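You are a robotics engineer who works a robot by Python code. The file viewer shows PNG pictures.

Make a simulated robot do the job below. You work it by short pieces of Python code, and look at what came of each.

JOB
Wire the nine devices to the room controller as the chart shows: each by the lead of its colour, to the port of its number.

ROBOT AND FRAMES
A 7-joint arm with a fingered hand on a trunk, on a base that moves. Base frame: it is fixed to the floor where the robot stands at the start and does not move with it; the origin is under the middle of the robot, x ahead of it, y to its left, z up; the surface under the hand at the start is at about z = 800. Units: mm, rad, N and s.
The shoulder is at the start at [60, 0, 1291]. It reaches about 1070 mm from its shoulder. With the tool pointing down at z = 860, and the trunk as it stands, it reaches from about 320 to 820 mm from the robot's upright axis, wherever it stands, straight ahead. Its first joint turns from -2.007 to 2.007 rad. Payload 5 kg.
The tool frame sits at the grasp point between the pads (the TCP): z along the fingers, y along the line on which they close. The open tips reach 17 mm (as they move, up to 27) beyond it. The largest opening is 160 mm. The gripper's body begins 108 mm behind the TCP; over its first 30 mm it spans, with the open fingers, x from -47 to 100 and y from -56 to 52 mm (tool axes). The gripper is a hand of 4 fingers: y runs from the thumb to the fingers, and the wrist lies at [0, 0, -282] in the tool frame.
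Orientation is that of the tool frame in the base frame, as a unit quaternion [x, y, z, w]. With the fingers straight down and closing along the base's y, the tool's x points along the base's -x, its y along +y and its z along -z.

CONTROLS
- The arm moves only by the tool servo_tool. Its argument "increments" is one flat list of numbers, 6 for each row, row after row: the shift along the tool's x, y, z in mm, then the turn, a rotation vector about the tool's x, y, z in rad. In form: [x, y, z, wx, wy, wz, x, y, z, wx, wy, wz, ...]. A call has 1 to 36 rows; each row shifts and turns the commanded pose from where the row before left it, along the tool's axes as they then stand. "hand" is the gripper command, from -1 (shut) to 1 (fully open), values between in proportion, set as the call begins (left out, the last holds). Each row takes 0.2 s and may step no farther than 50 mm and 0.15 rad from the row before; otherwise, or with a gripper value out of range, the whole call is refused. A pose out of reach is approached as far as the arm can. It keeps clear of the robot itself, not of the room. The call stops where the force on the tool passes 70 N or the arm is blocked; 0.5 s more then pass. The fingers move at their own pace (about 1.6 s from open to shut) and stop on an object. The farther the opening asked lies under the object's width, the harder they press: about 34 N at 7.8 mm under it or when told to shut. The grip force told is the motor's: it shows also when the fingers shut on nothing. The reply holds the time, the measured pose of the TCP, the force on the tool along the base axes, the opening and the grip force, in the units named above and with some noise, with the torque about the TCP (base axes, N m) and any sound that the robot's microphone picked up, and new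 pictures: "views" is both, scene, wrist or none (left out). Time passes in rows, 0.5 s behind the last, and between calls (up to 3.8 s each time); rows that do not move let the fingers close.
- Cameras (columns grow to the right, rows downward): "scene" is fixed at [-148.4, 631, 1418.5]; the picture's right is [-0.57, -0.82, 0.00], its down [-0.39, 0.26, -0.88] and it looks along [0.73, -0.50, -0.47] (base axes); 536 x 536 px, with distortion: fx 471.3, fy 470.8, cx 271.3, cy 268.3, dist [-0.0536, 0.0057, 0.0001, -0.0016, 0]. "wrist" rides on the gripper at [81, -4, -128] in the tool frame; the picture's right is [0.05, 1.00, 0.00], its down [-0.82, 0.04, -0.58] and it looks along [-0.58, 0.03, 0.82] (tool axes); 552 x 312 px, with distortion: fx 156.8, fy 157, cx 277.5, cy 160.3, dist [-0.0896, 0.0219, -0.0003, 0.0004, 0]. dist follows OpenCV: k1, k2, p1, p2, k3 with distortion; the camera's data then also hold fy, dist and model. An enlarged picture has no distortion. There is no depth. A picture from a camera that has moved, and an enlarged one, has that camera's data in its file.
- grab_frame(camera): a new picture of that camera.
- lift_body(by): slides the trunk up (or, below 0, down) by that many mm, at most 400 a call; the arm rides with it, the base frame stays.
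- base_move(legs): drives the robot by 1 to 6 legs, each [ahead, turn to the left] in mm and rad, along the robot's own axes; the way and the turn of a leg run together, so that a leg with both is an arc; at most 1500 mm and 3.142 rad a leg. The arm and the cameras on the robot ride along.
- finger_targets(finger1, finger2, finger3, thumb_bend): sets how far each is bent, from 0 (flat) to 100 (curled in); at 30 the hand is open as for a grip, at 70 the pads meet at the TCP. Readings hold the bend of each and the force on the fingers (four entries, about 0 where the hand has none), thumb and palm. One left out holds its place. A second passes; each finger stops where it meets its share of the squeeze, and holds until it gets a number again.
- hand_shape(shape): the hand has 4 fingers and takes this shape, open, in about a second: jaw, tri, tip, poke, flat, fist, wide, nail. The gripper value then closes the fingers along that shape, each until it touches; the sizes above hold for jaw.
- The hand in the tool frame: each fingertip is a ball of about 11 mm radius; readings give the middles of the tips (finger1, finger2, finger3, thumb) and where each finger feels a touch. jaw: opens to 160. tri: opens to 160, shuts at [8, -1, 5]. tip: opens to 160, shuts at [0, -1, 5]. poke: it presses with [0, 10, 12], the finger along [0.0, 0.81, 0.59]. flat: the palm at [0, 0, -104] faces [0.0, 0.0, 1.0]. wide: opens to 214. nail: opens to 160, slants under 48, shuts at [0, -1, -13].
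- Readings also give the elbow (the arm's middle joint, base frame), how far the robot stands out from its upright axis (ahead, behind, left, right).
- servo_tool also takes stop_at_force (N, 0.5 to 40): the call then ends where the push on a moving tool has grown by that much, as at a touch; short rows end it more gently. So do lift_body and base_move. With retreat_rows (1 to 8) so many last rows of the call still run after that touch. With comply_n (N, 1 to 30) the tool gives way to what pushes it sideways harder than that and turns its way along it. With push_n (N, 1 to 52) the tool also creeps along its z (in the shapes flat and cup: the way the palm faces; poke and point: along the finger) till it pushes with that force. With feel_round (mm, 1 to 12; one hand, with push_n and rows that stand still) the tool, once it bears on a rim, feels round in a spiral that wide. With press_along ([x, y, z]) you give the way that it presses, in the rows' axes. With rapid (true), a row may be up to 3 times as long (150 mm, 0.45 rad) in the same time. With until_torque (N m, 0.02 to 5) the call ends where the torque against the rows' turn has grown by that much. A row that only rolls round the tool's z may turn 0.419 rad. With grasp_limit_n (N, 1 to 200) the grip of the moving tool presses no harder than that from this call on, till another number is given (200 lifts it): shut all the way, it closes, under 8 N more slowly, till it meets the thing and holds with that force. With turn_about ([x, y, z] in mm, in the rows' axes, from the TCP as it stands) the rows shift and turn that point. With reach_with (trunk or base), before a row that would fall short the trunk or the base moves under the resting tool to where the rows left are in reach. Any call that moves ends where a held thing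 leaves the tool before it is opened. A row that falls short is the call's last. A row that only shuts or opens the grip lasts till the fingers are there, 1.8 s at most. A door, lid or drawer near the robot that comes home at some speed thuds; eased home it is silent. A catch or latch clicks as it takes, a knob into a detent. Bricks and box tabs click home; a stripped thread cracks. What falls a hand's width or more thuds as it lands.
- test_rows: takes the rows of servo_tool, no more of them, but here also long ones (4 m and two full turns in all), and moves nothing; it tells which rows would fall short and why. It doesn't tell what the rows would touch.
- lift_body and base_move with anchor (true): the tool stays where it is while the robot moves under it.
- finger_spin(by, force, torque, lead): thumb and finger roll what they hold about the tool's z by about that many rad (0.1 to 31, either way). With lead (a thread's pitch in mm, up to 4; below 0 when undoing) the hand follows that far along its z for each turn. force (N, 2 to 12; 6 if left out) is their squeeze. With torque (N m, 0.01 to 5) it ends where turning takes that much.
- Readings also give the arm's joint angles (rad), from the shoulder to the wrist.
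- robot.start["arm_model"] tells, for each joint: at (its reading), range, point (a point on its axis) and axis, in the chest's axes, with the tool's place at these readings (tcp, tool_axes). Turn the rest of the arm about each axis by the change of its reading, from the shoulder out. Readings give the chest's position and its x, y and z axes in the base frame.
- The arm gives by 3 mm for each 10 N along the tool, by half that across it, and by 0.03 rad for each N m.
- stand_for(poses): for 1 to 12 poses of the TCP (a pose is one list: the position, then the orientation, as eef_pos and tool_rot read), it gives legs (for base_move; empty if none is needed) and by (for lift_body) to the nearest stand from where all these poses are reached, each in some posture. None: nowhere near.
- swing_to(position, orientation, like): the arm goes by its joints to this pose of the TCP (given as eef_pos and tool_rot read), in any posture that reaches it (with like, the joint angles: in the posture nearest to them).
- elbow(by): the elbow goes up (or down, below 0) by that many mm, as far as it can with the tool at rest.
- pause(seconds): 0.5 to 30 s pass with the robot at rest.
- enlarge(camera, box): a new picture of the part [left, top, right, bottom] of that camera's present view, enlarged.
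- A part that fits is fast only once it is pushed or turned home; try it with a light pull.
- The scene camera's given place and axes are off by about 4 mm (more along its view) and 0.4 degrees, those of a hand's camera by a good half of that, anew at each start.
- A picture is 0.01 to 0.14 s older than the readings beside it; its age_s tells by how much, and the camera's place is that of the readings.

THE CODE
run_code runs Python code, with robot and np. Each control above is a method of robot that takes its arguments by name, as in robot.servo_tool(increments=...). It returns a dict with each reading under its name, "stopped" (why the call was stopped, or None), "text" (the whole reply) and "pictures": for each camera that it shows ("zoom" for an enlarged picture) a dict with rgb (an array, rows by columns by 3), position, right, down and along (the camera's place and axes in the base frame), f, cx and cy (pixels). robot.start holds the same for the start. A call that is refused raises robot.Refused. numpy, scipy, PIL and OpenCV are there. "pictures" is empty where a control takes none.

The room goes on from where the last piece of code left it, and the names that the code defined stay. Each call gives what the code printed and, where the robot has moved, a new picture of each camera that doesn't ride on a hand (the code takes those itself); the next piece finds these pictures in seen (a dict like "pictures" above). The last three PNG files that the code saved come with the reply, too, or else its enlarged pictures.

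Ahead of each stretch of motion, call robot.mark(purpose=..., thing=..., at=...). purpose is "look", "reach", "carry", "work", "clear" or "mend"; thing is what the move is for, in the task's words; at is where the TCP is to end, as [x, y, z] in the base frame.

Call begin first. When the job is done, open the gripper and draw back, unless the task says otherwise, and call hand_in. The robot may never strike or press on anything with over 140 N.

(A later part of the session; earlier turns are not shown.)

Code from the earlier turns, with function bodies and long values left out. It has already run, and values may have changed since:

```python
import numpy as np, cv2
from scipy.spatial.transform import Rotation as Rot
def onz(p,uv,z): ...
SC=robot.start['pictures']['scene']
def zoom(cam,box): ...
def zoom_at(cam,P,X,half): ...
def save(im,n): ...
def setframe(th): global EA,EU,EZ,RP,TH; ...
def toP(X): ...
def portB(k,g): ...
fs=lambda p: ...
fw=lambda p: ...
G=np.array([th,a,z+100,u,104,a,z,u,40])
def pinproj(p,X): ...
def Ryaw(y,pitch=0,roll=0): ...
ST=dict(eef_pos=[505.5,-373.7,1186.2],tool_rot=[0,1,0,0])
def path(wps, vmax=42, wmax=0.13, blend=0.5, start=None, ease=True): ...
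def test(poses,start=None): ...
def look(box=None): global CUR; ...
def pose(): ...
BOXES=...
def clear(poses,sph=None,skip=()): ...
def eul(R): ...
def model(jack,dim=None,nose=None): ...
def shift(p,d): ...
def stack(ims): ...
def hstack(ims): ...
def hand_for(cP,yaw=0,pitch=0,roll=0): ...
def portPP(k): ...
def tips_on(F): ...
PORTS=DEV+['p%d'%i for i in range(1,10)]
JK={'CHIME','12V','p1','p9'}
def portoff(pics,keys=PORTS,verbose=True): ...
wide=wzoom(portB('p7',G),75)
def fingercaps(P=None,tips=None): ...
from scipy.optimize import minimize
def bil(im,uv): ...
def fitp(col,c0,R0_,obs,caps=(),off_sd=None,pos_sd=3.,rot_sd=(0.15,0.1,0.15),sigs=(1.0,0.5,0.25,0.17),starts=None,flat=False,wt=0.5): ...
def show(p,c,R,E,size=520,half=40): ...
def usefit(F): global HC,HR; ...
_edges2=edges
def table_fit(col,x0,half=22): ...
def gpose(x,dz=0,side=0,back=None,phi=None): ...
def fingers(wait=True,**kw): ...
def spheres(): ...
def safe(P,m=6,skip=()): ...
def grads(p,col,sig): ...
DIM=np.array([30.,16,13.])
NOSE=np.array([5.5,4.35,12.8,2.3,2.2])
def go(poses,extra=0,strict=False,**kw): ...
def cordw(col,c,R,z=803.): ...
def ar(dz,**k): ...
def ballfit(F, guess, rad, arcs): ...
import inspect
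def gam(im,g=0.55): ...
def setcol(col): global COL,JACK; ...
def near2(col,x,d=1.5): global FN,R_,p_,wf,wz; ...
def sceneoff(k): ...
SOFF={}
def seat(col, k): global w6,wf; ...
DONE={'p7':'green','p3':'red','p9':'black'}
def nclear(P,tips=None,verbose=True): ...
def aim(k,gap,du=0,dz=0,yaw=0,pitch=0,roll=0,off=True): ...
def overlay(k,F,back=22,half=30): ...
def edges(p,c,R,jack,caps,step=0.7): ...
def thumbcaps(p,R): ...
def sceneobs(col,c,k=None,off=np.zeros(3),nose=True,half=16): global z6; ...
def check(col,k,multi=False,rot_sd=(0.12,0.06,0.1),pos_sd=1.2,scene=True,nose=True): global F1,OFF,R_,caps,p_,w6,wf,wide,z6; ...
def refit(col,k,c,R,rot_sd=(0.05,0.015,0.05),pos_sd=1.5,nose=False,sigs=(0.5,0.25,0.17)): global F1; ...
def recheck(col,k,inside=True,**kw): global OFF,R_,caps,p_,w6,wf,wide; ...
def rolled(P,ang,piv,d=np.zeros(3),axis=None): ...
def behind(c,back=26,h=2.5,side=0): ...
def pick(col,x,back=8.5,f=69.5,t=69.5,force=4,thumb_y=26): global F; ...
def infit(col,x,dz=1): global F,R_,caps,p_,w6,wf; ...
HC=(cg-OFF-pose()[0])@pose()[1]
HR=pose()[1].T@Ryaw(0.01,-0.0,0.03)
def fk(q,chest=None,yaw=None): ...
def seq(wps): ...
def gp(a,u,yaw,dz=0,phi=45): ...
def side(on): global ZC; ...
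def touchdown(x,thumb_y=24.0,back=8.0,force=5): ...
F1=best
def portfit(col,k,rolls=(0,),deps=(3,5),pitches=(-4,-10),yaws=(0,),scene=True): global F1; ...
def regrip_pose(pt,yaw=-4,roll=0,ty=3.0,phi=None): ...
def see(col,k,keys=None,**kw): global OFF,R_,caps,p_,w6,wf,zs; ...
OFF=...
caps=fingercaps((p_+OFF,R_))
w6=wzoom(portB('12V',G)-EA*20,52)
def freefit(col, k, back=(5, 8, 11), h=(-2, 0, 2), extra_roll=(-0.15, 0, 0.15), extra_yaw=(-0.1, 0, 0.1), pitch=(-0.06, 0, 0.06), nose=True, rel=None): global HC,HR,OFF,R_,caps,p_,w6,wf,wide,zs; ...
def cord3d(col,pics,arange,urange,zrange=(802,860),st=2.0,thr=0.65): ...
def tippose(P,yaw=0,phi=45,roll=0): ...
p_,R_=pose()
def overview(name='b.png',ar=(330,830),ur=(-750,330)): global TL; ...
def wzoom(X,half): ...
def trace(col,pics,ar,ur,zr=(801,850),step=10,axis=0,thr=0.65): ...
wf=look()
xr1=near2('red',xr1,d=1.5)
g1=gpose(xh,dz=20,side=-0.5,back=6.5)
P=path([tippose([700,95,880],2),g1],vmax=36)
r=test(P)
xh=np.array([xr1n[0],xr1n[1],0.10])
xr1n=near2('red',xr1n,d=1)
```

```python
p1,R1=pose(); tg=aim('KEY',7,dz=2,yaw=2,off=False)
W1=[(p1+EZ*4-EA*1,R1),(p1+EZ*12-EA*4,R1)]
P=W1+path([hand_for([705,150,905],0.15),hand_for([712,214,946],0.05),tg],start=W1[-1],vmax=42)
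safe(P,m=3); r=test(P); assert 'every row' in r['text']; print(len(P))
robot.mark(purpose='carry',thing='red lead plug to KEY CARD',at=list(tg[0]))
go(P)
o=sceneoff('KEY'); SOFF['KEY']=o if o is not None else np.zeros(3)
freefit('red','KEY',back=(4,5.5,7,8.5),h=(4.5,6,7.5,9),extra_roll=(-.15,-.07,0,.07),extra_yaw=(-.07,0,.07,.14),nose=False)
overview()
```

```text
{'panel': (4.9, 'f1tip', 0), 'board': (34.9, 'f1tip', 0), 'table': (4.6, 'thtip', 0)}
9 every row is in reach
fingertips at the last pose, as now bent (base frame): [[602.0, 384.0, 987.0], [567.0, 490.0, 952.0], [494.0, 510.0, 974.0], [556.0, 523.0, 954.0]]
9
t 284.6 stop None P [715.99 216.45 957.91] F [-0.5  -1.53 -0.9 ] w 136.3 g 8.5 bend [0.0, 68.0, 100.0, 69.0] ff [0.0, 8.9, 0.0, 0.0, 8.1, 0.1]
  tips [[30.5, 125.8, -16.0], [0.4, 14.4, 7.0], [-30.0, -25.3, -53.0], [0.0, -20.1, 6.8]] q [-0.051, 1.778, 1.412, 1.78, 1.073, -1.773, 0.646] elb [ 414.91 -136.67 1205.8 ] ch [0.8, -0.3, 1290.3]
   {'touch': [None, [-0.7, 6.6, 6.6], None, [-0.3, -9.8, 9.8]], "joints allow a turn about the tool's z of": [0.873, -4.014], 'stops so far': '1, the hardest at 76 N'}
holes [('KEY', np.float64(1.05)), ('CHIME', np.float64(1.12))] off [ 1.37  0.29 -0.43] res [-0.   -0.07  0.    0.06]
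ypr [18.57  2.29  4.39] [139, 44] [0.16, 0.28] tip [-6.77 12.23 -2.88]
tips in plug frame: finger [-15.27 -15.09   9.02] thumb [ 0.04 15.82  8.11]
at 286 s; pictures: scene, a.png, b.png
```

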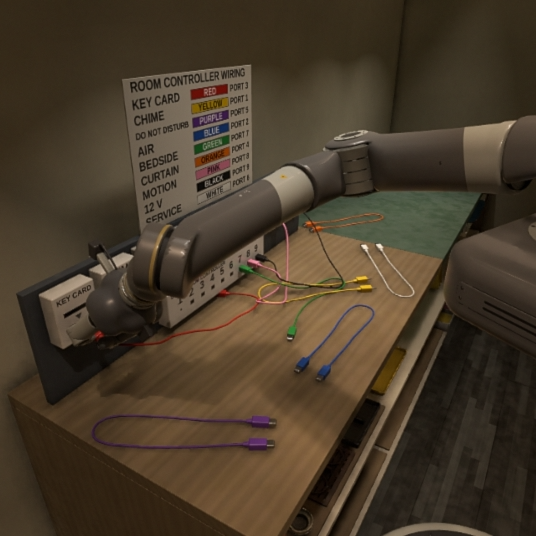

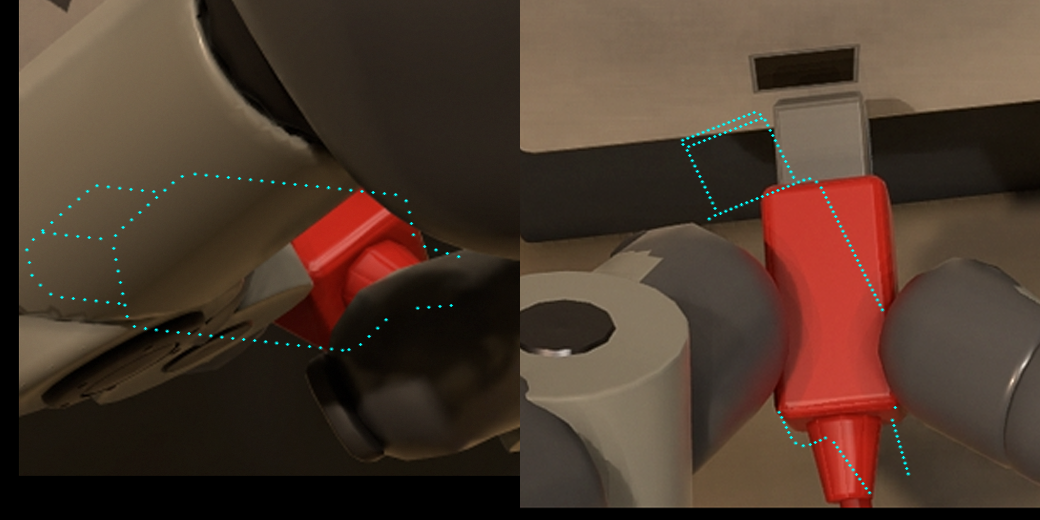

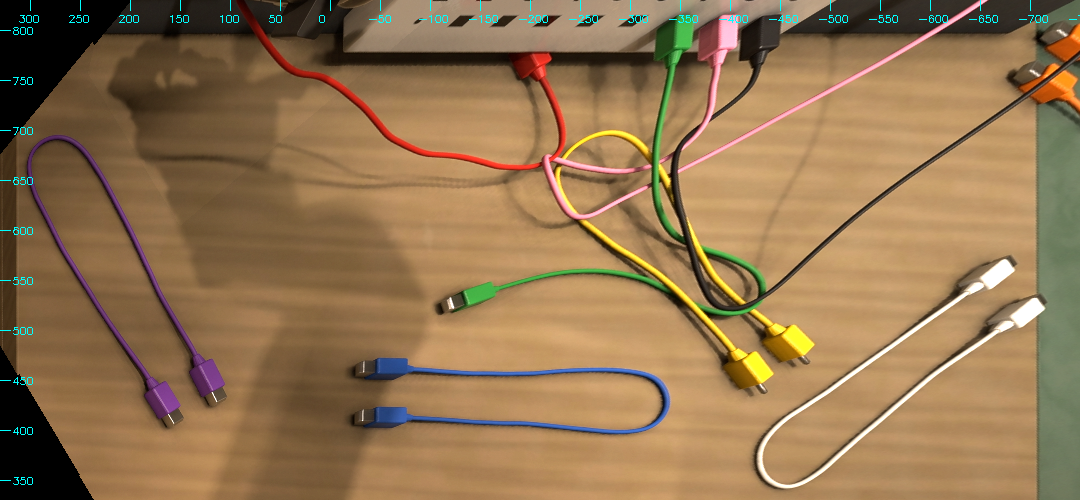

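```python
freefit('red','KEY',back=(5,6.5,8),h=(5.5,7,8.5),extra_roll=(-.25,-.17,-.08,0),extra_yaw=(-.14,-.07,0,.07),pitch=(-.05,0,.05),nose=False)
print(ST['fingertips'])
```

```text
holes [('KEY', np.float64(1.04)), ('CHIME', np.float64(1.12))] off [ 1.41  0.28 -0.39] res [-0.   -0.08  0.    0.06]
ypr [-1.93 -7.02 -3.89] [146, 34] [0.78, 0.55] tip [-5.77 -1.11  4.11]
tips in plug frame: finger [ -7.58 -16.93   5.84] thumb [-3.93 17.27  8.57]
[[30.5, 125.8, -16.0], [0.4, 14.4, 7.0], [-30.0, -25.3, -53.0], [0.0, -20.1, 6.8]]
at 286 s; pictures: a.png
```

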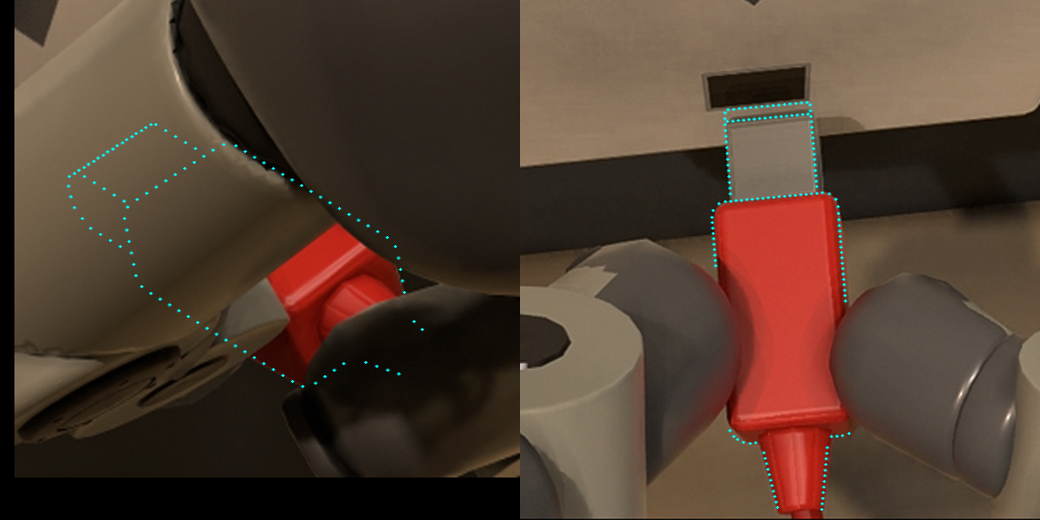

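```python
_grads0=grads
def grads(p,col,sig):
    g=_grads0(p,col,sig)
    if 'nog' in p:
        m=cv2.GaussianBlur(cv2.dilate(p['nog'],np.ones((1+2*int(sig*0.8),)*2,np.uint8)).astype(np.float32),(0,0),0.7); g=g*(1-m)[...,None]
    return g
def nohole(p,k):
    c=portB(k,G); hw,hh=(4.2,4.2) if k in('p9','12V') else (3,3) if k in JK else (7.2,6.3)
    cor=pinproj(p,np.array([c+EU*a*hw+EZ*b*hh for a,b in((1,1),(1,-1),(-1,-1),(-1,1))])); m=np.zeros(p['rgb'].shape[:2],np.uint8); cv2.fillConvexPoly(m,np.round(cor*16).astype(np.int32),1,shift=4)
    q=dict(p); q['nog']=m; return q
def refit(col,k,c,R,rot_sd=(0.05,0.015,0.05),pos_sd=1.5,nose=False,sigs=(0.5,0.25,0.17),starts=None,scene=True):
    global F1
    zs=sceneobs(col,c,k,OFF,nose); obs=[nohole(shift(fw(w6),OFF),k)]+([zs] if scene else [])
    F1=fitp(col,c,R,obs,caps,pos_sd=pos_sd,rot_sd=rot_sd,sigs=sigs,starts=starts); jack=col in('yellow','black'); tl=DIM[0]/2+NOSE[2]
    print('ypr',eul(F1['R']),F1['n'],F1['q'],'tip',toP(F1['c']+F1['R'][:,0]*tl)-portPP(k)); F1['offs']=np.array([OFF,OFF]); tips_on(F1); c,R=F1['c'],F1['R']
    es=_edges2(zs,c,R,jack,[]); i1=show(zs,c-R[:,0]*3,R,(es[0][::2]+[3,0,0],),half=33)
    save(hstack([i1,show(obs[0],c+R[:,0]*4,R,(F1['E'][0][0][::2]-[4,0,0],),half=34)]),'a.png')
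c=F1['c']; Rg=Ryaw(*np.radians([-2,-1,-8]))
refit('red','KEY',c-EZ*0.8,Rg,rot_sd=(0.1,0.05,0.05),starts=[np.zeros(6),np.r_[0,0,0,.07,0,0],np.r_[0,0,0,-.07,0,0],np.r_[0,0,0,0,.04,0],np.r_[0,0,0,0,-.04,0]])
save(cv2.resize(gam(wzoom(portB('KEY',G)-EA*16,30)['rgb'],.7),None,fx=2,fy=2),'b.png')
```

```text
ypr [-2.3  -0.88 -4.67] [143, 39] [0.77, 0.57] tip [-5.22 -1.33  0.25]
tips in plug frame: finger [ -8.51 -17.05   5.66] thumb [-5.14 17.1   9.25]
at 286 s; pictures: a.png, b.png
```

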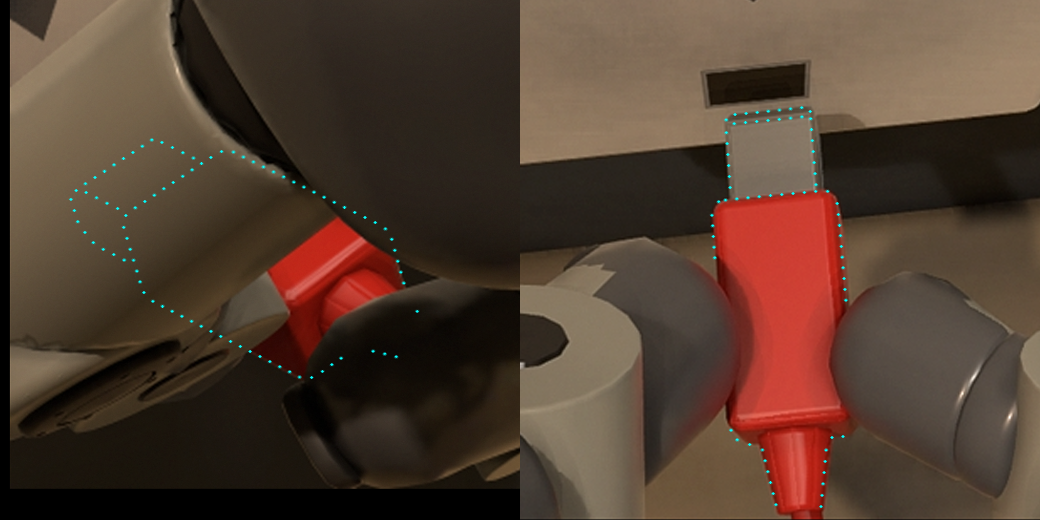

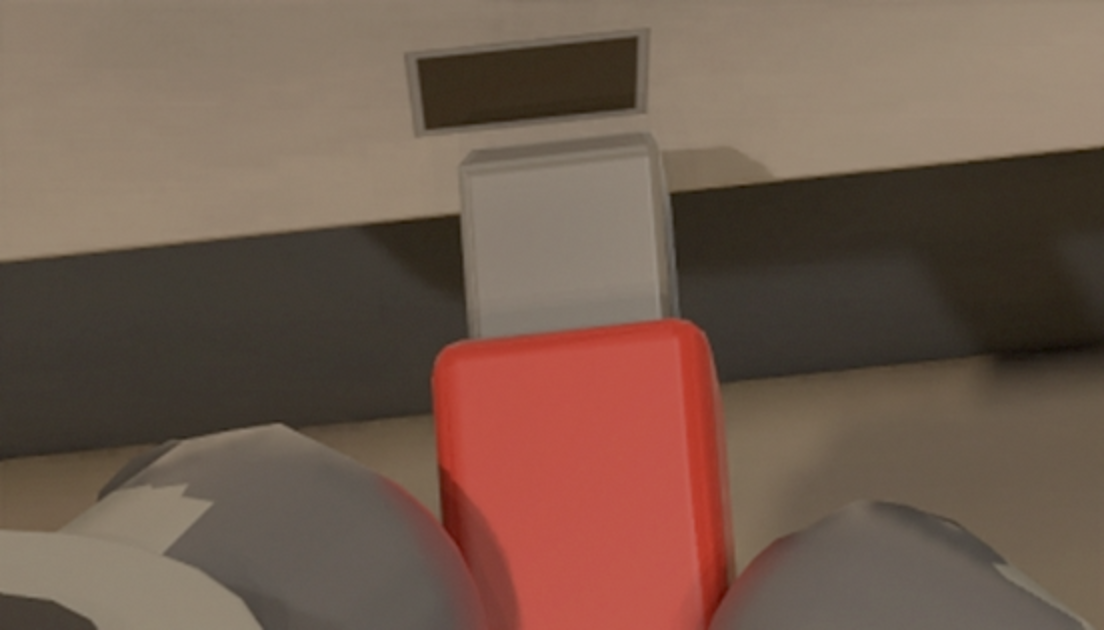

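```python
F1['R']=F1['R']@Ryaw(0,0,np.radians(-1.3)); usefit(F1)
def quick(col,k):
    global p_,R_,wf,w6,OFF,caps
    wf=look(); p_,R_=pose(); wide=wzoom(portB(k,G),125 if k[0]=='p' else 140); keys=[q for q in PORTS if q not in DONE and q!=k]
    o,n=portoff([fw(wide)],keys=keys)
    if n: OFF=o-DOFF.get(k,0)
    w6=wzoom(p_+R_@HC+EA*6,56); caps=fingercaps((p_+OFF,R_)); refit(col,k,p_+R_@HC+OFF,R_@HR,rot_sd=(0.08,0.02,0.05),pos_sd=1.0,sigs=(0.8,0.4,0.2))
    return toP(F1['c']+F1['R'][:,0]*(DIM[0]/2+NOSE[2]))-portPP(k)
DOFF={}
def calib(k):   # neighbours-only offset against the one that uses the target hole too
    o,n=portoff([fw(wide)],keys=[q for q in PORTS if q not in DONE and q!=k]); DOFF[k]=(o-OFF) if n else np.zeros(3)
calib('KEY')
robot.mark(purpose='work',thing='red lead plug into KEY CARD',at=list(aim('KEY',-12.8)[0]))
go([aim('KEY',3.5,du=-.3,yaw=-1,roll=-3),aim('KEY',2.2,yaw=-.5,roll=-1),aim('KEY',1.5,yaw=-.5,roll=-1)])
tip=quick('red','KEY')
if abs(tip[1])<3 and abs(tip[2])<3 and F1['q'][0]>0.55:
    usefit(F1); g0=-tip[0]
    go([aim('KEY',g,yaw=0,roll=-1) for g in (min(g0,1.0),0.3,-1.5,-3.3,-5,-6.5)],stop_at_force=5)
    quick('red','KEY')
```

```text
holes [('CHIME', np.float64(1.12))] off [1.09 0.65 0.13] res [-0. -0.]
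Traceback (most recent call last):
  File "code194", line 14, in <module>
    go([aim('KEY',3.5,du=-.3,yaw=-1,roll=-3),aim('KEY',2.2,yaw=-.5,roll=-1),aim('KEY',1.5,yaw=-.5,roll=-1)])
    ~~^^^^^^^^^^^^^^^^^^^^^^^^^^^^^^^^^^^^^^^^^^^^^^^^^^^^^^^^^^^^^^^^^^^^^^^^^^^^^^^^^^^^^^^^^^^^^^^^^^^^^^
  File "code63", line 5, in go
    r=upd(robot.servo_tool(increments=rows[i:i+216],**kw)); brief(r)
          ~~~~~~~~~~~~~~~~^^^^^^^^^^^^^^^^^^^^^^^^^^^^^^^
Refused: row 1 steps farther than a row can; nothing moved
at 286 s; pictures: scene
```

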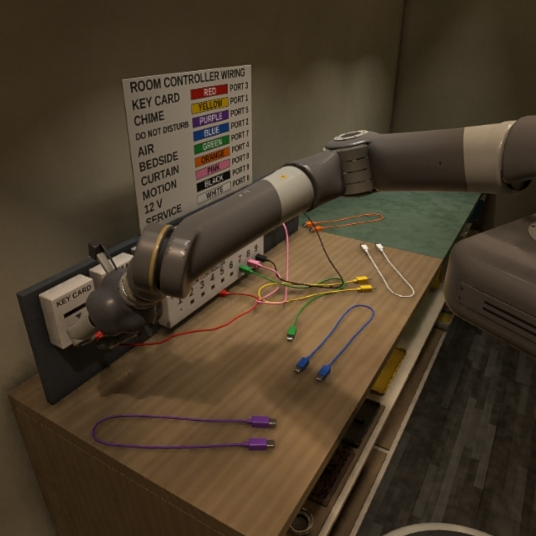

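```python
a0=aim('KEY',3.5,du=-.3,yaw=-1,roll=-3); p1,R1=pose()
print(toP(a0[0]),toP(p1),np.degrees(Rot.from_matrix(R1.T@a0[1]).as_rotvec()),HC,toP(p_),OFF,eul(R_@HR),np.linalg.det(HR),np.linalg.det(R_))
```

```text
[718.1  221.51 957.81] [716.12 216.57 957.71] [-15.06   0.84  18.76] [-0.28 -2.77 16.99] [716.12 216.57 957.71] [ 1.16  0.85 -0.39] [22.83  1.19 -5.91] 0.9999999999999997 0.9999999999999994
at 286 s; pictures: none, as the robot has not moved
```

```python
def Rloc(y=0,p=0,r=0): return Ryaw(0).T@Ryaw(y,p,r)
exec(inspect.getsource(freefit).replace('R0@Ryaw(ya,pi,ro)','R0@Rloc(ya,pi,ro)').replace('pw=shift(fw(w6),OFF)','pw=nohole(shift(fw(w6),OFF),k)'))
F1['R']=Ryaw(*np.radians([-2.3,-0.88,-6])); usefit(F1); print(eul(R_@HR))
def small(P,mm=8,deg=8):
    Q=[pose()]+P
    for a,b in zip(Q,Q[1:]): assert np.linalg.norm(a[0]-b[0])<mm and np.degrees(Rot.from_matrix(a[1].T@b[1]).magnitude())<deg
    return P
go(small([aim('KEY',3.5,du=-.3,yaw=-1,roll=-3),aim('KEY',2.2,yaw=-.5,roll=-1),aim('KEY',1.5,yaw=-.5,roll=-1)]))
tip=quick('red','KEY')
if abs(tip[1])<3 and abs(tip[2])<3 and F1['q'][0]>0.55:
    usefit(F1); g0=-tip[0]
    go(small([aim('KEY',g,yaw=0,roll=-1) for g in (min(g0,1.0),0.3,-1.5,-3.3,-5,-6.5)]),stop_at_force=5)
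    quick('red','KEY')
```

```text
[-2.3  -0.88 -6.  ]
t 286.9 stop None P [720.26 215.57 957.51] F [0.09 0.18 0.  ] w 136.3 g 9.0 bend [0.0, 68.0, 100.0, 69.0] ff [0.0, 8.8, 0.0, 0.0, 8.1, 0.0]
  tips [[30.5, 125.8, -16.0], [0.4, 14.4, 7.0], [-30.0, -25.3, -53.0], [0.0, -20.1, 6.8]] q [0.01, 1.787, 1.424, 1.805, 1.033, -1.646, 0.588] elb [ 408.68 -157.17 1202.1 ] ch [0.9, -0.3, 1290.3]
   {'touch': [None, [-1.6, 6.1, 7.1], None, [-0.7, -9.8, 10.0]], "joints allow a turn about the tool's z of": [0.698, -6.283], 'stops so far': '1, the hardest at 76 N'}
no holes
ypr [-0.65  0.45  0.52] [143, 62] [0.7, 0.59] tip [-1.16 -0.17 -0.96]
tips in plug frame: finger [ -8.68 -17.03   6.02] thumb [-5.3  17.14  9.47]
t 289.4 stop stopped in row 6: the held thing left the tool; the commanded pose is now the measured one P [727.09 215.42 958.1 ] F [-0.27 -0.1  -0.2 ] w 128.4 g 0.1 bend [0.0, 69.0, 100.0, 37.0] ff [0.0, 0.1, 0.0, 0.0, 0.1, 0.0]
  tips [[30.5, 125.8, -16.0], [0.0, 11.7, 5.5], [-30.0, -25.3, -53.0], [-0.3, -11.4, 4.9]] q [-0.002, 1.775, 1.417, 1.785, 1.035, -1.637, 0.56] elb [ 413.08 -153.94 1208.9 ] ch [0.9, -0.3, 1290.3]
   {"joints allow a turn about the tool's z of": [0.698, -6.283], 'heard': 'thud', 'stops so far': '1, the hardest at 76 N', 'stopped in row 6': 'the held thing left the tool; the commanded pose is now the measured one'}
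Traceback (most recent call last):
  File "code196", line 12, in <module>
    go(small([aim('KEY',g,yaw=0,roll=-1) for g in (min(g0,1.0),0.3,-1.5,-3.3,-5,-6.5)]),stop_at_force=5)
    ~~^^^^^^^^^^^^^^^^^^^^^^^^^^^^^^^^^^^^^^^^^^^^^^^^^^^^^^^^^^^^^^^^^^^^^^^^^^^^^^^^^^^^^^^^^^^^^^^^^^
  File "code63", line 7, in go
    if 'as much as was asked' not in r['stopped']: raise RuntimeError('STOPPED: '+r['stopped'])
                                                   ^^^^^^^^^^^^^^^^^^^^^^^^^^^^^^^^^^^^^^^^^^^^
RuntimeError: STOPPED: stopped in row 6: the held thing left the tool; the commanded pose is now the measured one
at 290 s; pictures: scene, a.png
```

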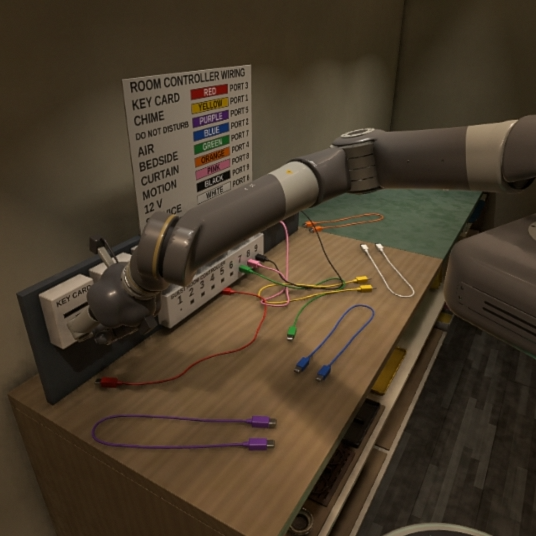

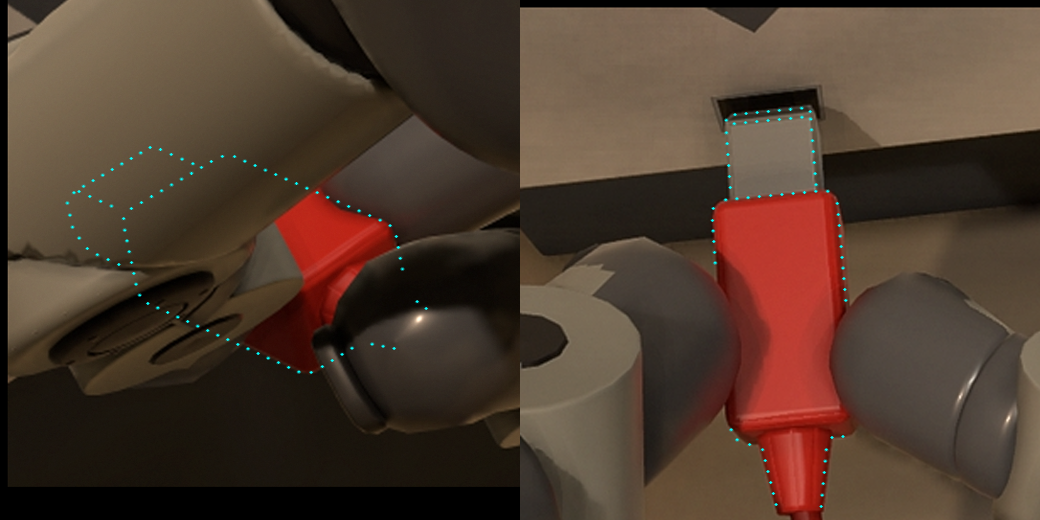

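```python
overview()
z=fs(zoom('scene',[85,360,135,405])); save(gam(z['rgb'],.7),'a.png')
print(toP(onz(SC,np.array([[108.,382]]),808)))
wf=look(); save(cv2.resize(gam(wf['rgb'],.8),None,fx=2,fy=2),'c.png')
```

```text
[751.14 198.18 808.  ]
at 290 s; pictures: b.png, a.png, c.png
```

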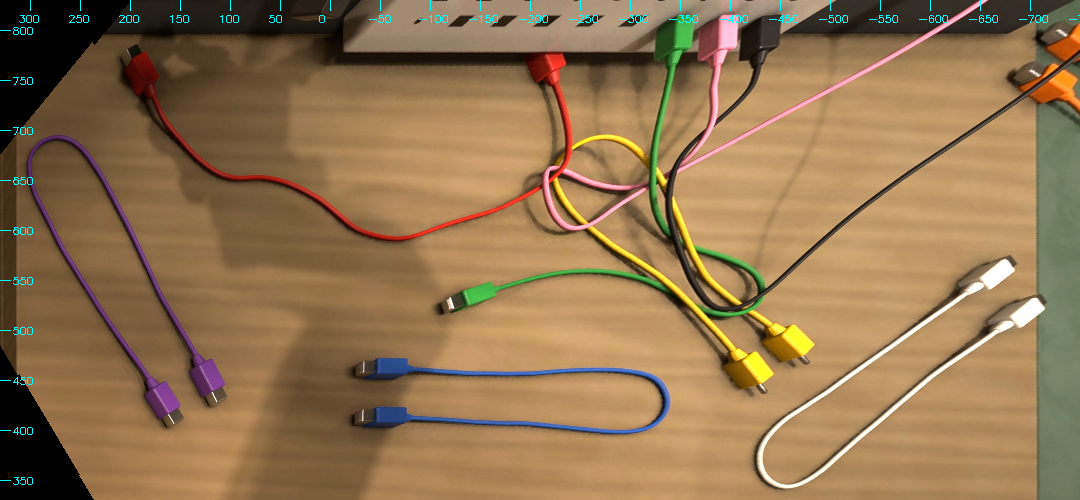

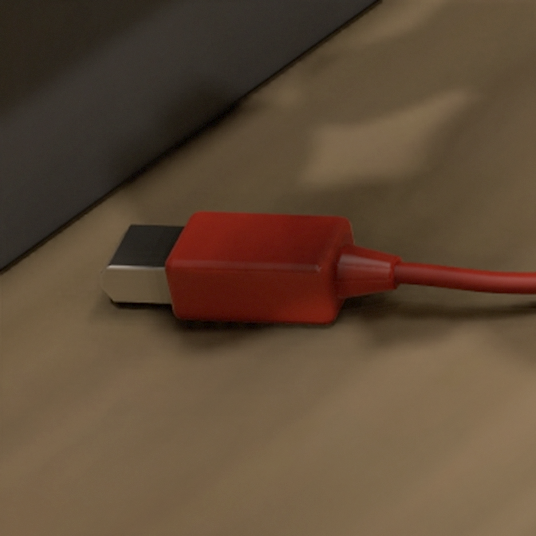

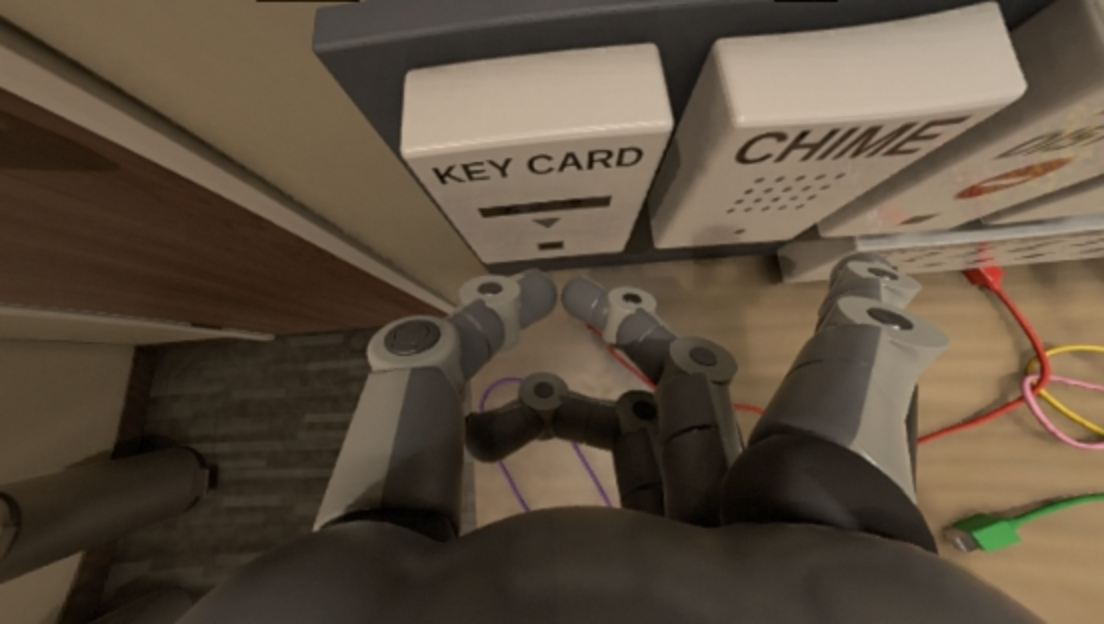

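```python
def holeoff(pic,k,o0,plug=None,rng=2.6):
    # camera offset from the visible edges of port k; plug=(c,R) in the uncorrected frame hides part of them
    c=portB(k,G)
    if k in JK:
        r=3.3 if k in('p9','12V') else 2.3; an=np.linspace(0,2*np.pi,48,endpoint=False); Y=np.c_[np.cos(an),np.sin(an)]*r; T=np.c_[-np.sin(an),np.cos(an)]
    else:
        s=np.linspace(-.85,.85,14); o=np.ones(14); Y=np.r_[np.c_[6*o,5*s],np.c_[-6*s,5*o],np.c_[-6*o,-5*s],np.c_[6*s,-5*o]]; T=np.repeat([[0,1],[-1,0],[0,-1],[1,0]],14,0)
    X=c+Y[:,:1]*EU+Y[:,1:]*EZ; TT=T[:,:1]*EU+T[:,1:]*EZ; g=np.log(pic['rgb'].astype(np.float32).mean(2)+12); sc=np.linalg.norm(c-pic['position'])/pic['f']
    m=np.zeros(g.shape,np.uint8)
    if plug is not None:
        for V in model(k in JK):
            uv=pinproj(pic,plug[0]+V@plug[1].T); cv2.fillConvexPoly(m,cv2.convexHull(np.round(uv).astype(np.int32)),1)
        m=cv2.dilate(m,np.ones((2*int(0.55/sc)+1,)*2,np.uint8))
    w=1-cv2.GaussianBlur(m.astype(np.float32),(0,0),0.8); Gs={}
    for sg in(1.8,0.9):
        b=cv2.GaussianBlur(g,(0,0),sg); Gs[sg]=np.dstack([cv2.Sobel(b,cv2.CV_32F,1,0)*w,cv2.Sobel(b,cv2.CV_32F,0,1)*w])*sg*2.5/8
    def S(o,sg):
        pp=shift(pic,o); uv=pinproj(pp,X); t=pinproj(pp,X+TT*.1)-uv; n=np.c_[t[:,1],-t[:,0]]; n/=np.linalg.norm(n,axis=1,keepdims=True); n*=np.sign((n*(uv-uv.mean(0))).sum(1))[:,None]
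        return np.tanh((bil(Gs[sg],uv)*n).sum(1)/0.8).sum()
    ray_=c-pic['position']; ray_/=np.linalg.norm(ray_); e1=np.cross(ray_,EA); e1/=np.linalg.norm(e1); e2=np.cross(ray_,e1)
    B=max((S(o0+e1*a+e2*b,1.8)-0.35*(a*a+b*b),a,b) for a in np.arange(-rng,rng+.01,.25) for b in np.arange(-rng,rng+.01,.25))
    r=minimize(lambda v:-S(o0+e1*v[0]+e2*v[1],0.9),B[1:],method='Nelder-Mead',options=dict(xatol=.01,fatol=.01,initial_simplex=np.array(B[1:])+np.array([[0,0],[.15,0],[0,.15]])))
    o=o0+e1*r.x[0]+e2*r.x[1]; print('hole edges',round(-r.fun,1),'off',toP(o)); return o,-r.fun,X
def quick(col,k,rot_sd=(0.08,0.02,0.05),pos_sd=1.0,scene=True,nose=False):
    global p_,R_,wf,w6,OFF,caps
    wf=look(); p_,R_=pose(); w6=wzoom(p_+R_@HC+EA*8,56); pic=fw(w6)
    o,s,X=holeoff(pic,k,OFF,(p_+R_@HC,R_@HR))
    if s>6: OFF=o
    caps=fingercaps((p_+OFF,R_)); refit(col,k,p_+R_@HC+OFF,R_@HR,rot_sd=rot_sd,pos_sd=pos_sd,sigs=(0.8,0.4,0.2),scene=scene,nose=nose)
    c=portB(k,G); save(show(shift(pic,OFF),c-EA*4,Ryaw(0),((X-c)@Ryaw(0)+[4,0,0],),half=14),'h.png')
    return toP(F1['c']+F1['R'][:,0]*(DIM[0]/2+NOSE[2]))-portPP(k)
wf=look(); pic=fw(wzoom(portB('KEY',G),56)); o,s,X=holeoff(pic,'KEY',np.zeros(3)); print(portoff([pic],keys=['KEY']))
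xr1,im=table_fit('red',(752,197,0.5),half=16); save(im,'b.png')
for y in (0.5,0.25,0.2,0.15): print(y,end=' '); clear([gpose([xr1[0],xr1[1],y],back=6.5)],spheres())
```

```text
hole edges 29.5 off [0.49 0.51 0.24]
holes [('KEY', np.float64(1.0))] off [0.42 0.99 0.19] res [-0. -0.]
(array([-0.05,  1.08,  0.19]), 1)
red [751.63 192.56   0.48] n [539] rms 0.11
0.5 {'panel': (-14.0, 'f1dip', 0), 'board': (-13.0, 'f1tip', 0), 'wall': (-13.0, 'f1tip', 0), 'table': (-0.8, 'thtip', 0)}
0.25 {'panel': (-14.0, 'f1dip', 0), 'board': (-3.2, 'f1tip', 0), 'wall': (8.8, 'f1tip', 0), 'table': (-0.8, 'thtip', 0)}
0.2 {'panel': (-13.0, 'f1tip', 0), 'board': (3.0, 'f1tip', 0), 'wall': (15.0, 'f1tip', 0), 'table': (-0.8, 'thtip', 0)}
0.15 {'panel': (-13.0, 'f1tip', 0), 'board': (9.2, 'f1tip', 0), 'wall': (21.2, 'f1tip', 0), 'table': (-0.8, 'thtip', 0)}
at 290 s; pictures: b.png
```

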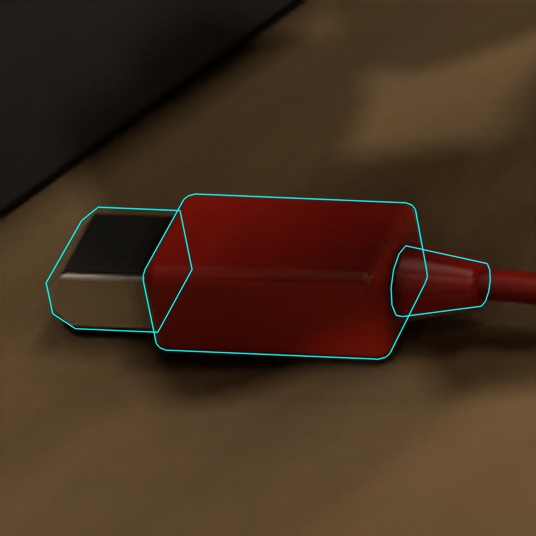

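```python
BOXES.pop('panel'); BOXES['ctrl']=([763,-402,815],[900,8,898]); BOXES['dev']=([763,-662,918],[900,267,1037])
c=portB('KEY',G); o2,_=portoff([pic],keys=['KEY'])
save(hstack([show(shift(pic,oo),c-EA*4,Ryaw(0),((X-c)@Ryaw(0)+[4,0,0],),half=11) for oo in (o,o2)]),'a.png')
for y in (0.25,0.2,0.15): print(y,end=' '); clear([gpose([xr1[0],xr1[1],y],back=6.5,dz=d) for d in (0,20,40,60)],spheres())
```

```text
holes [('KEY', np.float64(1.0))] off [0.42 0.99 0.19] res [-0. -0.]
0.25 {'board': (-3.2, 'f1tip', 3), 'wall': (8.8, 'f1tip', 3), 'table': (-0.8, 'thtip', 0), 'dev': (-14.0, 'f1dip', 3)}
0.2 {'board': (3.0, 'f1tip', 3), 'wall': (15.0, 'f1tip', 3), 'table': (-0.8, 'thtip', 0), 'dev': (-11.4, 'f1dip', 3)}
0.15 {'board': (9.2, 'f1tip', 0), 'wall': (21.2, 'f1tip', 0), 'table': (-0.8, 'thtip', 0), 'dev': (-6.2, 'f1dip', 3)}
at 290 s; pictures: a.png
```

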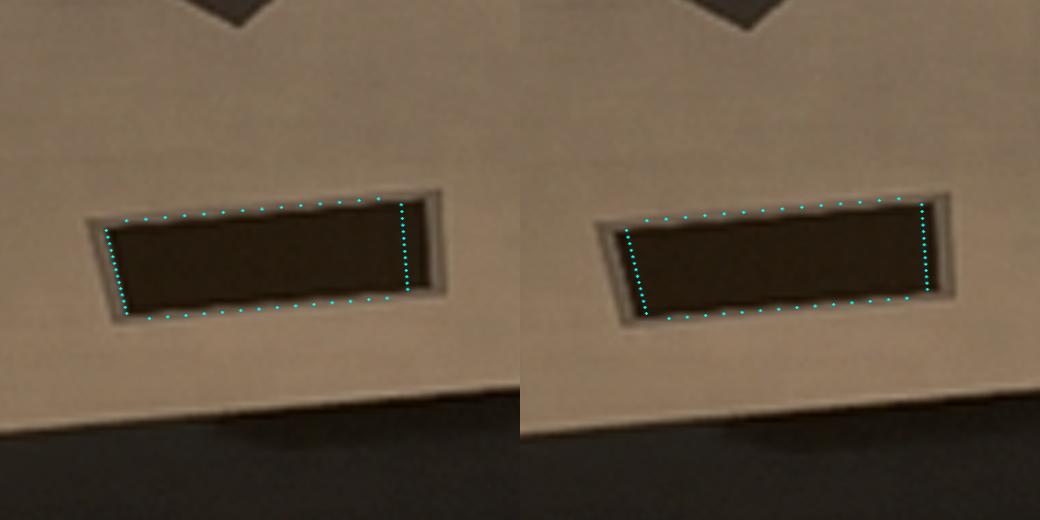

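```python
exec(inspect.getsource(holeoff).replace("np.c_[6*o,5*s],np.c_[-6*s,5*o],np.c_[-6*o,-5*s],np.c_[6*s,-5*o]","np.c_[6.45*o,4.7*s],np.c_[-6.45*s,4.7*o],np.c_[-6.45*o,-4.7*s],np.c_[6.45*s,-4.7*o]"))
holeoff(pic,'KEY',np.zeros(3))
xh=np.array([xr1[0],xr1[1],0.17]); g1=gpose(xh,dz=18,side=-1,back=6.5)
robot.mark(purpose='mend',thing='pick up the dropped red plug',at=list(gpose(xh)[0]))
p1,R1=pose()
P=path([(p1-EA*18-EZ*12,R1),tippose([712,196,858],6),g1],vmax=34); safe(P,m=3); r=test(P); assert 'every row' in r['text']
go(P)
fingers(finger2=63.5,thumb_bend=62.5,wait=False)
xr1n=near2('red',xr1,d=1.5)
```

```text
hole edges 40.6 off [0.48 1.   0.25]
{'board': (6.5, 'f1tip', 5), 'wall': (18.5, 'f1tip', 5), 'table': (17.2, 'thtip', 5), 'dev': (20.1, 'f1pip', 5)}
6 every row is in reach
fingertips at the last pose, as now bent (base frame): [[670.0, 391.0, 869.0], [601.0, 481.0, 833.0], [528.0, 475.0, 853.0], [586.0, 501.0, 833.0]]
t 291.2 stop None P [742.41 188.1  836.3 ] F [-0.1   0.27  0.3 ] w 127.9 g 0.1 bend [0.0, 69.0, 100.0, 72.0] ff [0.1, 0.1, 0.0, 0.0, 0.0, 0.0]
  tips [[30.5, 125.8, -16.0], [0.0, 11.7, 5.5], [-30.0, -25.3, -53.0], [-0.3, -12.1, 3.8]] q [0.077, 1.826, 1.19, 1.663, 0.738, -1.148, 0.213] elb [ 393.83 -176.04 1181.5 ] ch [1.0, -0.4, 1290.4]
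   {"joints allow a turn about the tool's z of": [0.349, -6.283], 'stops so far': '1, the hardest at 76 N'}
t 292.2 stop None P [742.45 188.12 836.62] F [0.53 0.42 0.  ] w 143.2 g 0.0 bend [0.0, 63.0, 100.0, 62.0] ff [0.1, 0.1, 0.0, 0.1, 0.1, 0.0]
  tips [[30.5, 125.8, -16.0], [-0.4, 23.6, 5.9], [-30.0, -25.3, -53.0], [1.0, -28.4, 3.1]] q [0.077, 1.826, 1.19, 1.665, 0.738, -1.148, 0.215] elb [ 393.83 -176.04 1181.5 ] ch [0.9, -0.3, 1290.4]
   {'mean force': [-0.13, -0.07, 0.11], 'stops so far': '1, the hardest at 76 N'}
red [752.26 191.8    0.49] 807.7083375913819 [194] [0.83] tips in plug frame: finger [-14.13 -22.21  24.38] thumb [ 1.3  27.45 27.51]
at 292 s; pictures: scene, a.png
```

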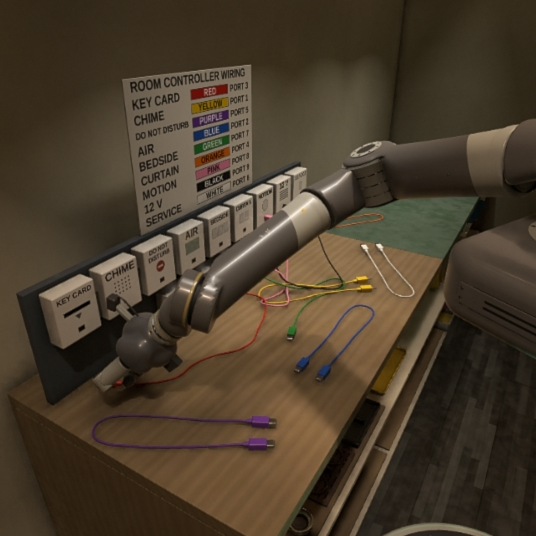

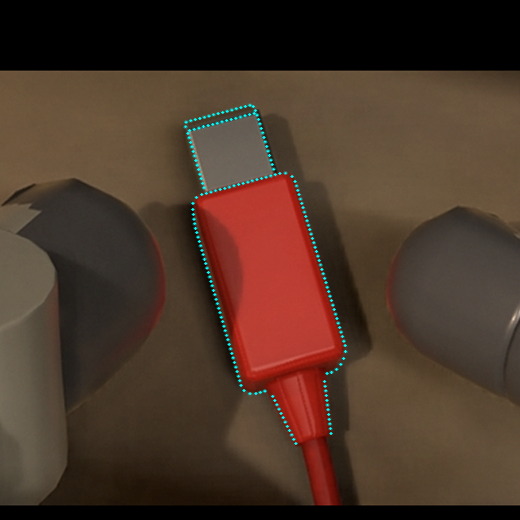

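```python
xh=np.array([xr1n[0],xr1n[1],0.17])
touchdown(xh,thumb_y=24.5,back=6,force=4)
fingers(finger2=69.5,thumb_bend=69.5,wait=False)
F=infit('red',[xr1n[0],xr1n[1],0.34],dz=0.7); im1=F['ims'][0]
fingers(finger2=88,thumb_bend=86,wait=False)
F=infit('red',[xr1n[0],xr1n[1],0.34],dz=1.5)
save(hstack([im1,F['ims'][0]]),'a.png'); save(gam(zoom_at('scene',SC,F['c'],20)['rgb'],.7),'b.png')
```

```text
t 294.1 stop stopped in row 6: the force on the tool changed by as much as was asked; the commanded pose now lies on the row's line, as far along as the tool got P [741.76 187.97 820.3 ] F [ 0.02 -0.67  1.  ] w 144.7 g 1.2 bend [0.0, 63.0, 100.0, 62.0] ff [0.0, 0.0, 0.0, 0.0, 2.2, 0.1]
  tips [[30.5, 125.8, -16.0], [-0.4, 23.6, 5.9], [-30.0, -25.3, -53.0], [0.5, -29.1, 4.1]] q [0.063, 1.848, 1.171, 1.63, 0.702, -1.131, 0.23] elb [ 389.55 -172.92 1170.6 ] ch [0.8, -0.5, 1290.4]
   {'touch': [None, None, None, [-8.2, -33.1, 18.6]], "joints allow a turn about the tool's z of": [0.349, -6.283], 'stops so far': '1, the hardest at 76 N', 'stopped in row 6': "the force on the tool changed by as much as was asked; the commanded pose now lies on the row's line, as far along as the tool got"}
t 295.3 stop None P [741.07 186.68 819.99] F [-1.72 -0.85  5.6 ] w 135.3 g 12.2 bend [0.0, 68.0, 100.0, 69.0] ff [0.0, 9.6, 0.1, 0.1, 14.3, 0.1]
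  tips [[30.5, 125.8, -16.0], [0.4, 14.2, 7.0], [-30.0, -25.3, -53.0], [0.3, -19.4, 6.9]] q [0.066, 1.847, 1.171, 1.635, 0.702, -1.131, 0.23] elb [ 389.9 -176.4 1169.4] ch [0.4, -0.7, 1290.5]
   {'mean force': [-0.71, 0.19, 3.46], 'touch': [None, [-1.4, 7.3, 6.4], None, [-2.3, -13.2, 12.0]], 'stops so far': '1, the hardest at 76 N'}
plug [749.72 189.79 808.39] ypr [17.6   1.27 -2.9 ] [139] [0.8]
tips in plug frame: finger [ -6.13 -15.47   6.03] thumb [-1.58 17.77  7.83]
t 296.1 stop None P [741.57 187.22 820.43] F [0.35 0.5  3.8 ] w 125.8 g 18.9 bend [0.0, 64.0, 100.0, 69.0] ff [0.0, 18.6, 0.0, 0.0, 19.6, 0.0]
  tips [[30.5, 125.8, -16.0], [-0.7, 21.2, 8.9], [-30.0, -25.3, -53.0], [0.1, -10.1, 2.5]] q [0.063, 1.848, 1.171, 1.632, 0.703, -1.134, 0.23] elb [ 393.2  -174.09 1171.6 ] ch [0.6, -0.5, 1290.5]
   {'mean force': [-0.66, 0.45, 4.1], 'touch': [None, [-1.9, 15.4, 6.7], None, [0.7, 0.0, 5.4]], 'stops so far': '1, the hardest at 76 N'}
plug [749.21 184.3  809.67] ypr [28.77 -0.2  13.99] [121] [0.76]
tips in plug frame: finger [ -6.79 -14.26   7.73] thumb [-0.2  16.9   5.11]
at 296 s; pictures: scene, a.png, b.png
```

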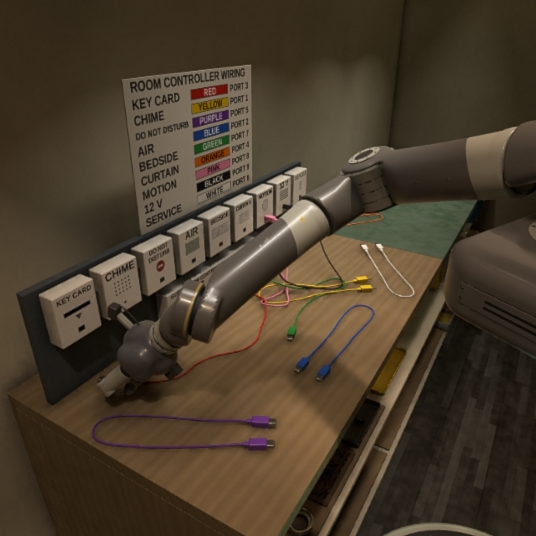

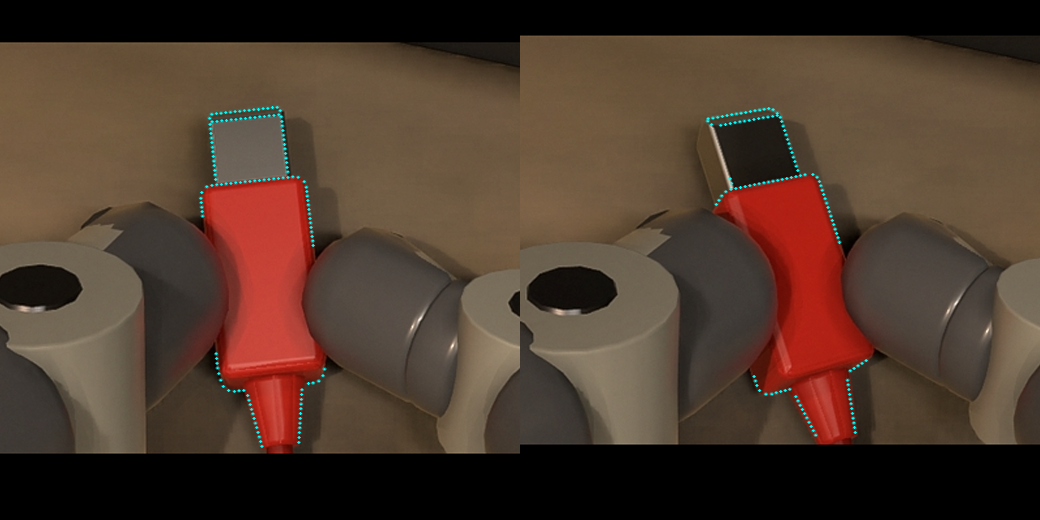

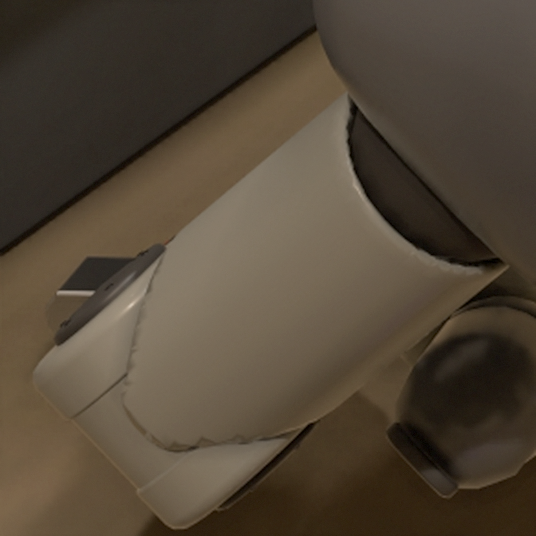

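```python
p1,R1=pose(); ax=Ryaw(0.17)[:,0]
go([rolled((p1,R1),-a_,F['c'],-EZ*d,axis=ax) for a_,d in((1.5,1.3),(3,2.6),(4,3.8),(4,4.8))],extra=1,stop_at_force=22)
F=infit('red',[toP(F['c'])[0],toP(F['c'])[1],0.38],dz=1.0)
```

```text
t 297.3 stop None P [741.18 189.93 817.81] F [-1.71  0.36  9.2 ] w 125.8 g 20.0 bend [0.0, 63.0, 100.0, 69.0] ff [0.1, 19.1, 0.1, 0.0, 20.9, 0.0]
  tips [[30.5, 125.8, -16.0], [-0.7, 21.2, 8.9], [-30.0, -25.3, -53.0], [0.1, -10.1, 2.5]] q [0.023, 1.845, 1.162, 1.618, 0.714, -1.208, 0.243] elb [ 397.18 -158.83 1168.9 ] ch [-0.5, -0.7, 1292.0]
   {'touch': [None, [-1.4, 16.0, 7.5], None, [1.3, -0.4, 5.3]], "joints allow a turn about the tool's z of": [0.349, -6.283], 'stops so far': '1, the hardest at 76 N'}
plug [748.69 186.17 808.93] ypr [28.49 -0.07  9.37] [133] [0.76]
tips in plug frame: finger [ -6.33 -14.66   6.17] thumb [ 0.2  16.54  3.83]
at 297 s; pictures: scene, a.png
```

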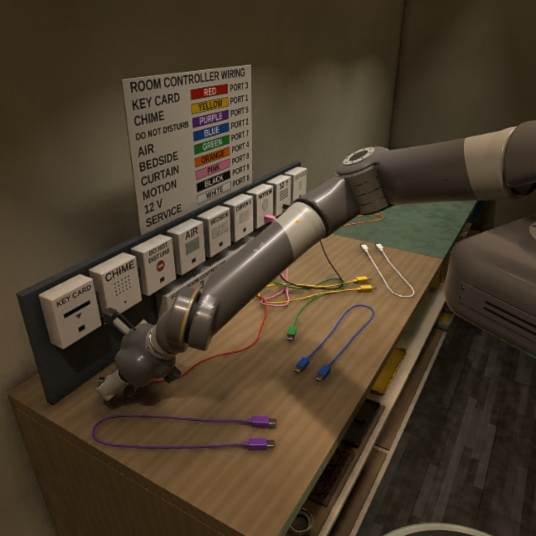

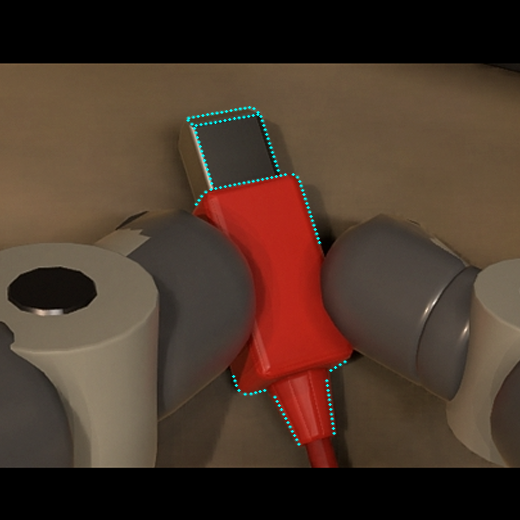

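```python
HC0=HC.copy(); wa=zoom('wrist',[230,95,330,151])['rgb']
p1,R1=pose()
go([(p1-EZ*d,R1) for d in (1.3,2.6)],extra=1,stop_at_force=12)
F=infit('red',[toP(F['c'])[0],toP(F['c'])[1],0.42],dz=0.8); print(HC-HC0)
wb=zoom('wrist',[230,95,330,151])['rgb']; save(stack([gam(wa,.7),gam(wb,.7)]),'b.png')
```

```text
t 298.1 stop None P [742.34 190.45 818.71] F [-1.63  0.99 13.4 ] w 125.4 g 22.6 bend [0.0, 63.0, 100.0, 69.0] ff [0.1, 19.5, 0.1, 0.1, 25.2, 0.0]
  tips [[30.5, 125.8, -16.0], [-0.7, 21.2, 8.9], [-30.0, -25.3, -53.0], [0.3, -10.6, 0.3]] q [0.021, 1.847, 1.162, 1.616, 0.709, -1.208, 0.246] elb [ 397.18 -158.83 1168.9 ] ch [-0.7, -1.0, 1292.0]
   {'touch': [None, [-0.9, 16.2, 5.5], None, [-0.3, -2.2, 6.2]], "joints allow a turn about the tool's z of": [0.349, -6.283], 'stops so far': '1, the hardest at 76 N'}
plug [750.16 186.33 809.13] ypr [28.22 -0.45  7.91] [133] [0.73]
tips in plug frame: finger [ -6.34 -14.29   6.48] thumb [-1.05 18.25  6.37]
[-0.37  0.34  0.68]
at 298 s; pictures: scene, a.png, b.png
```

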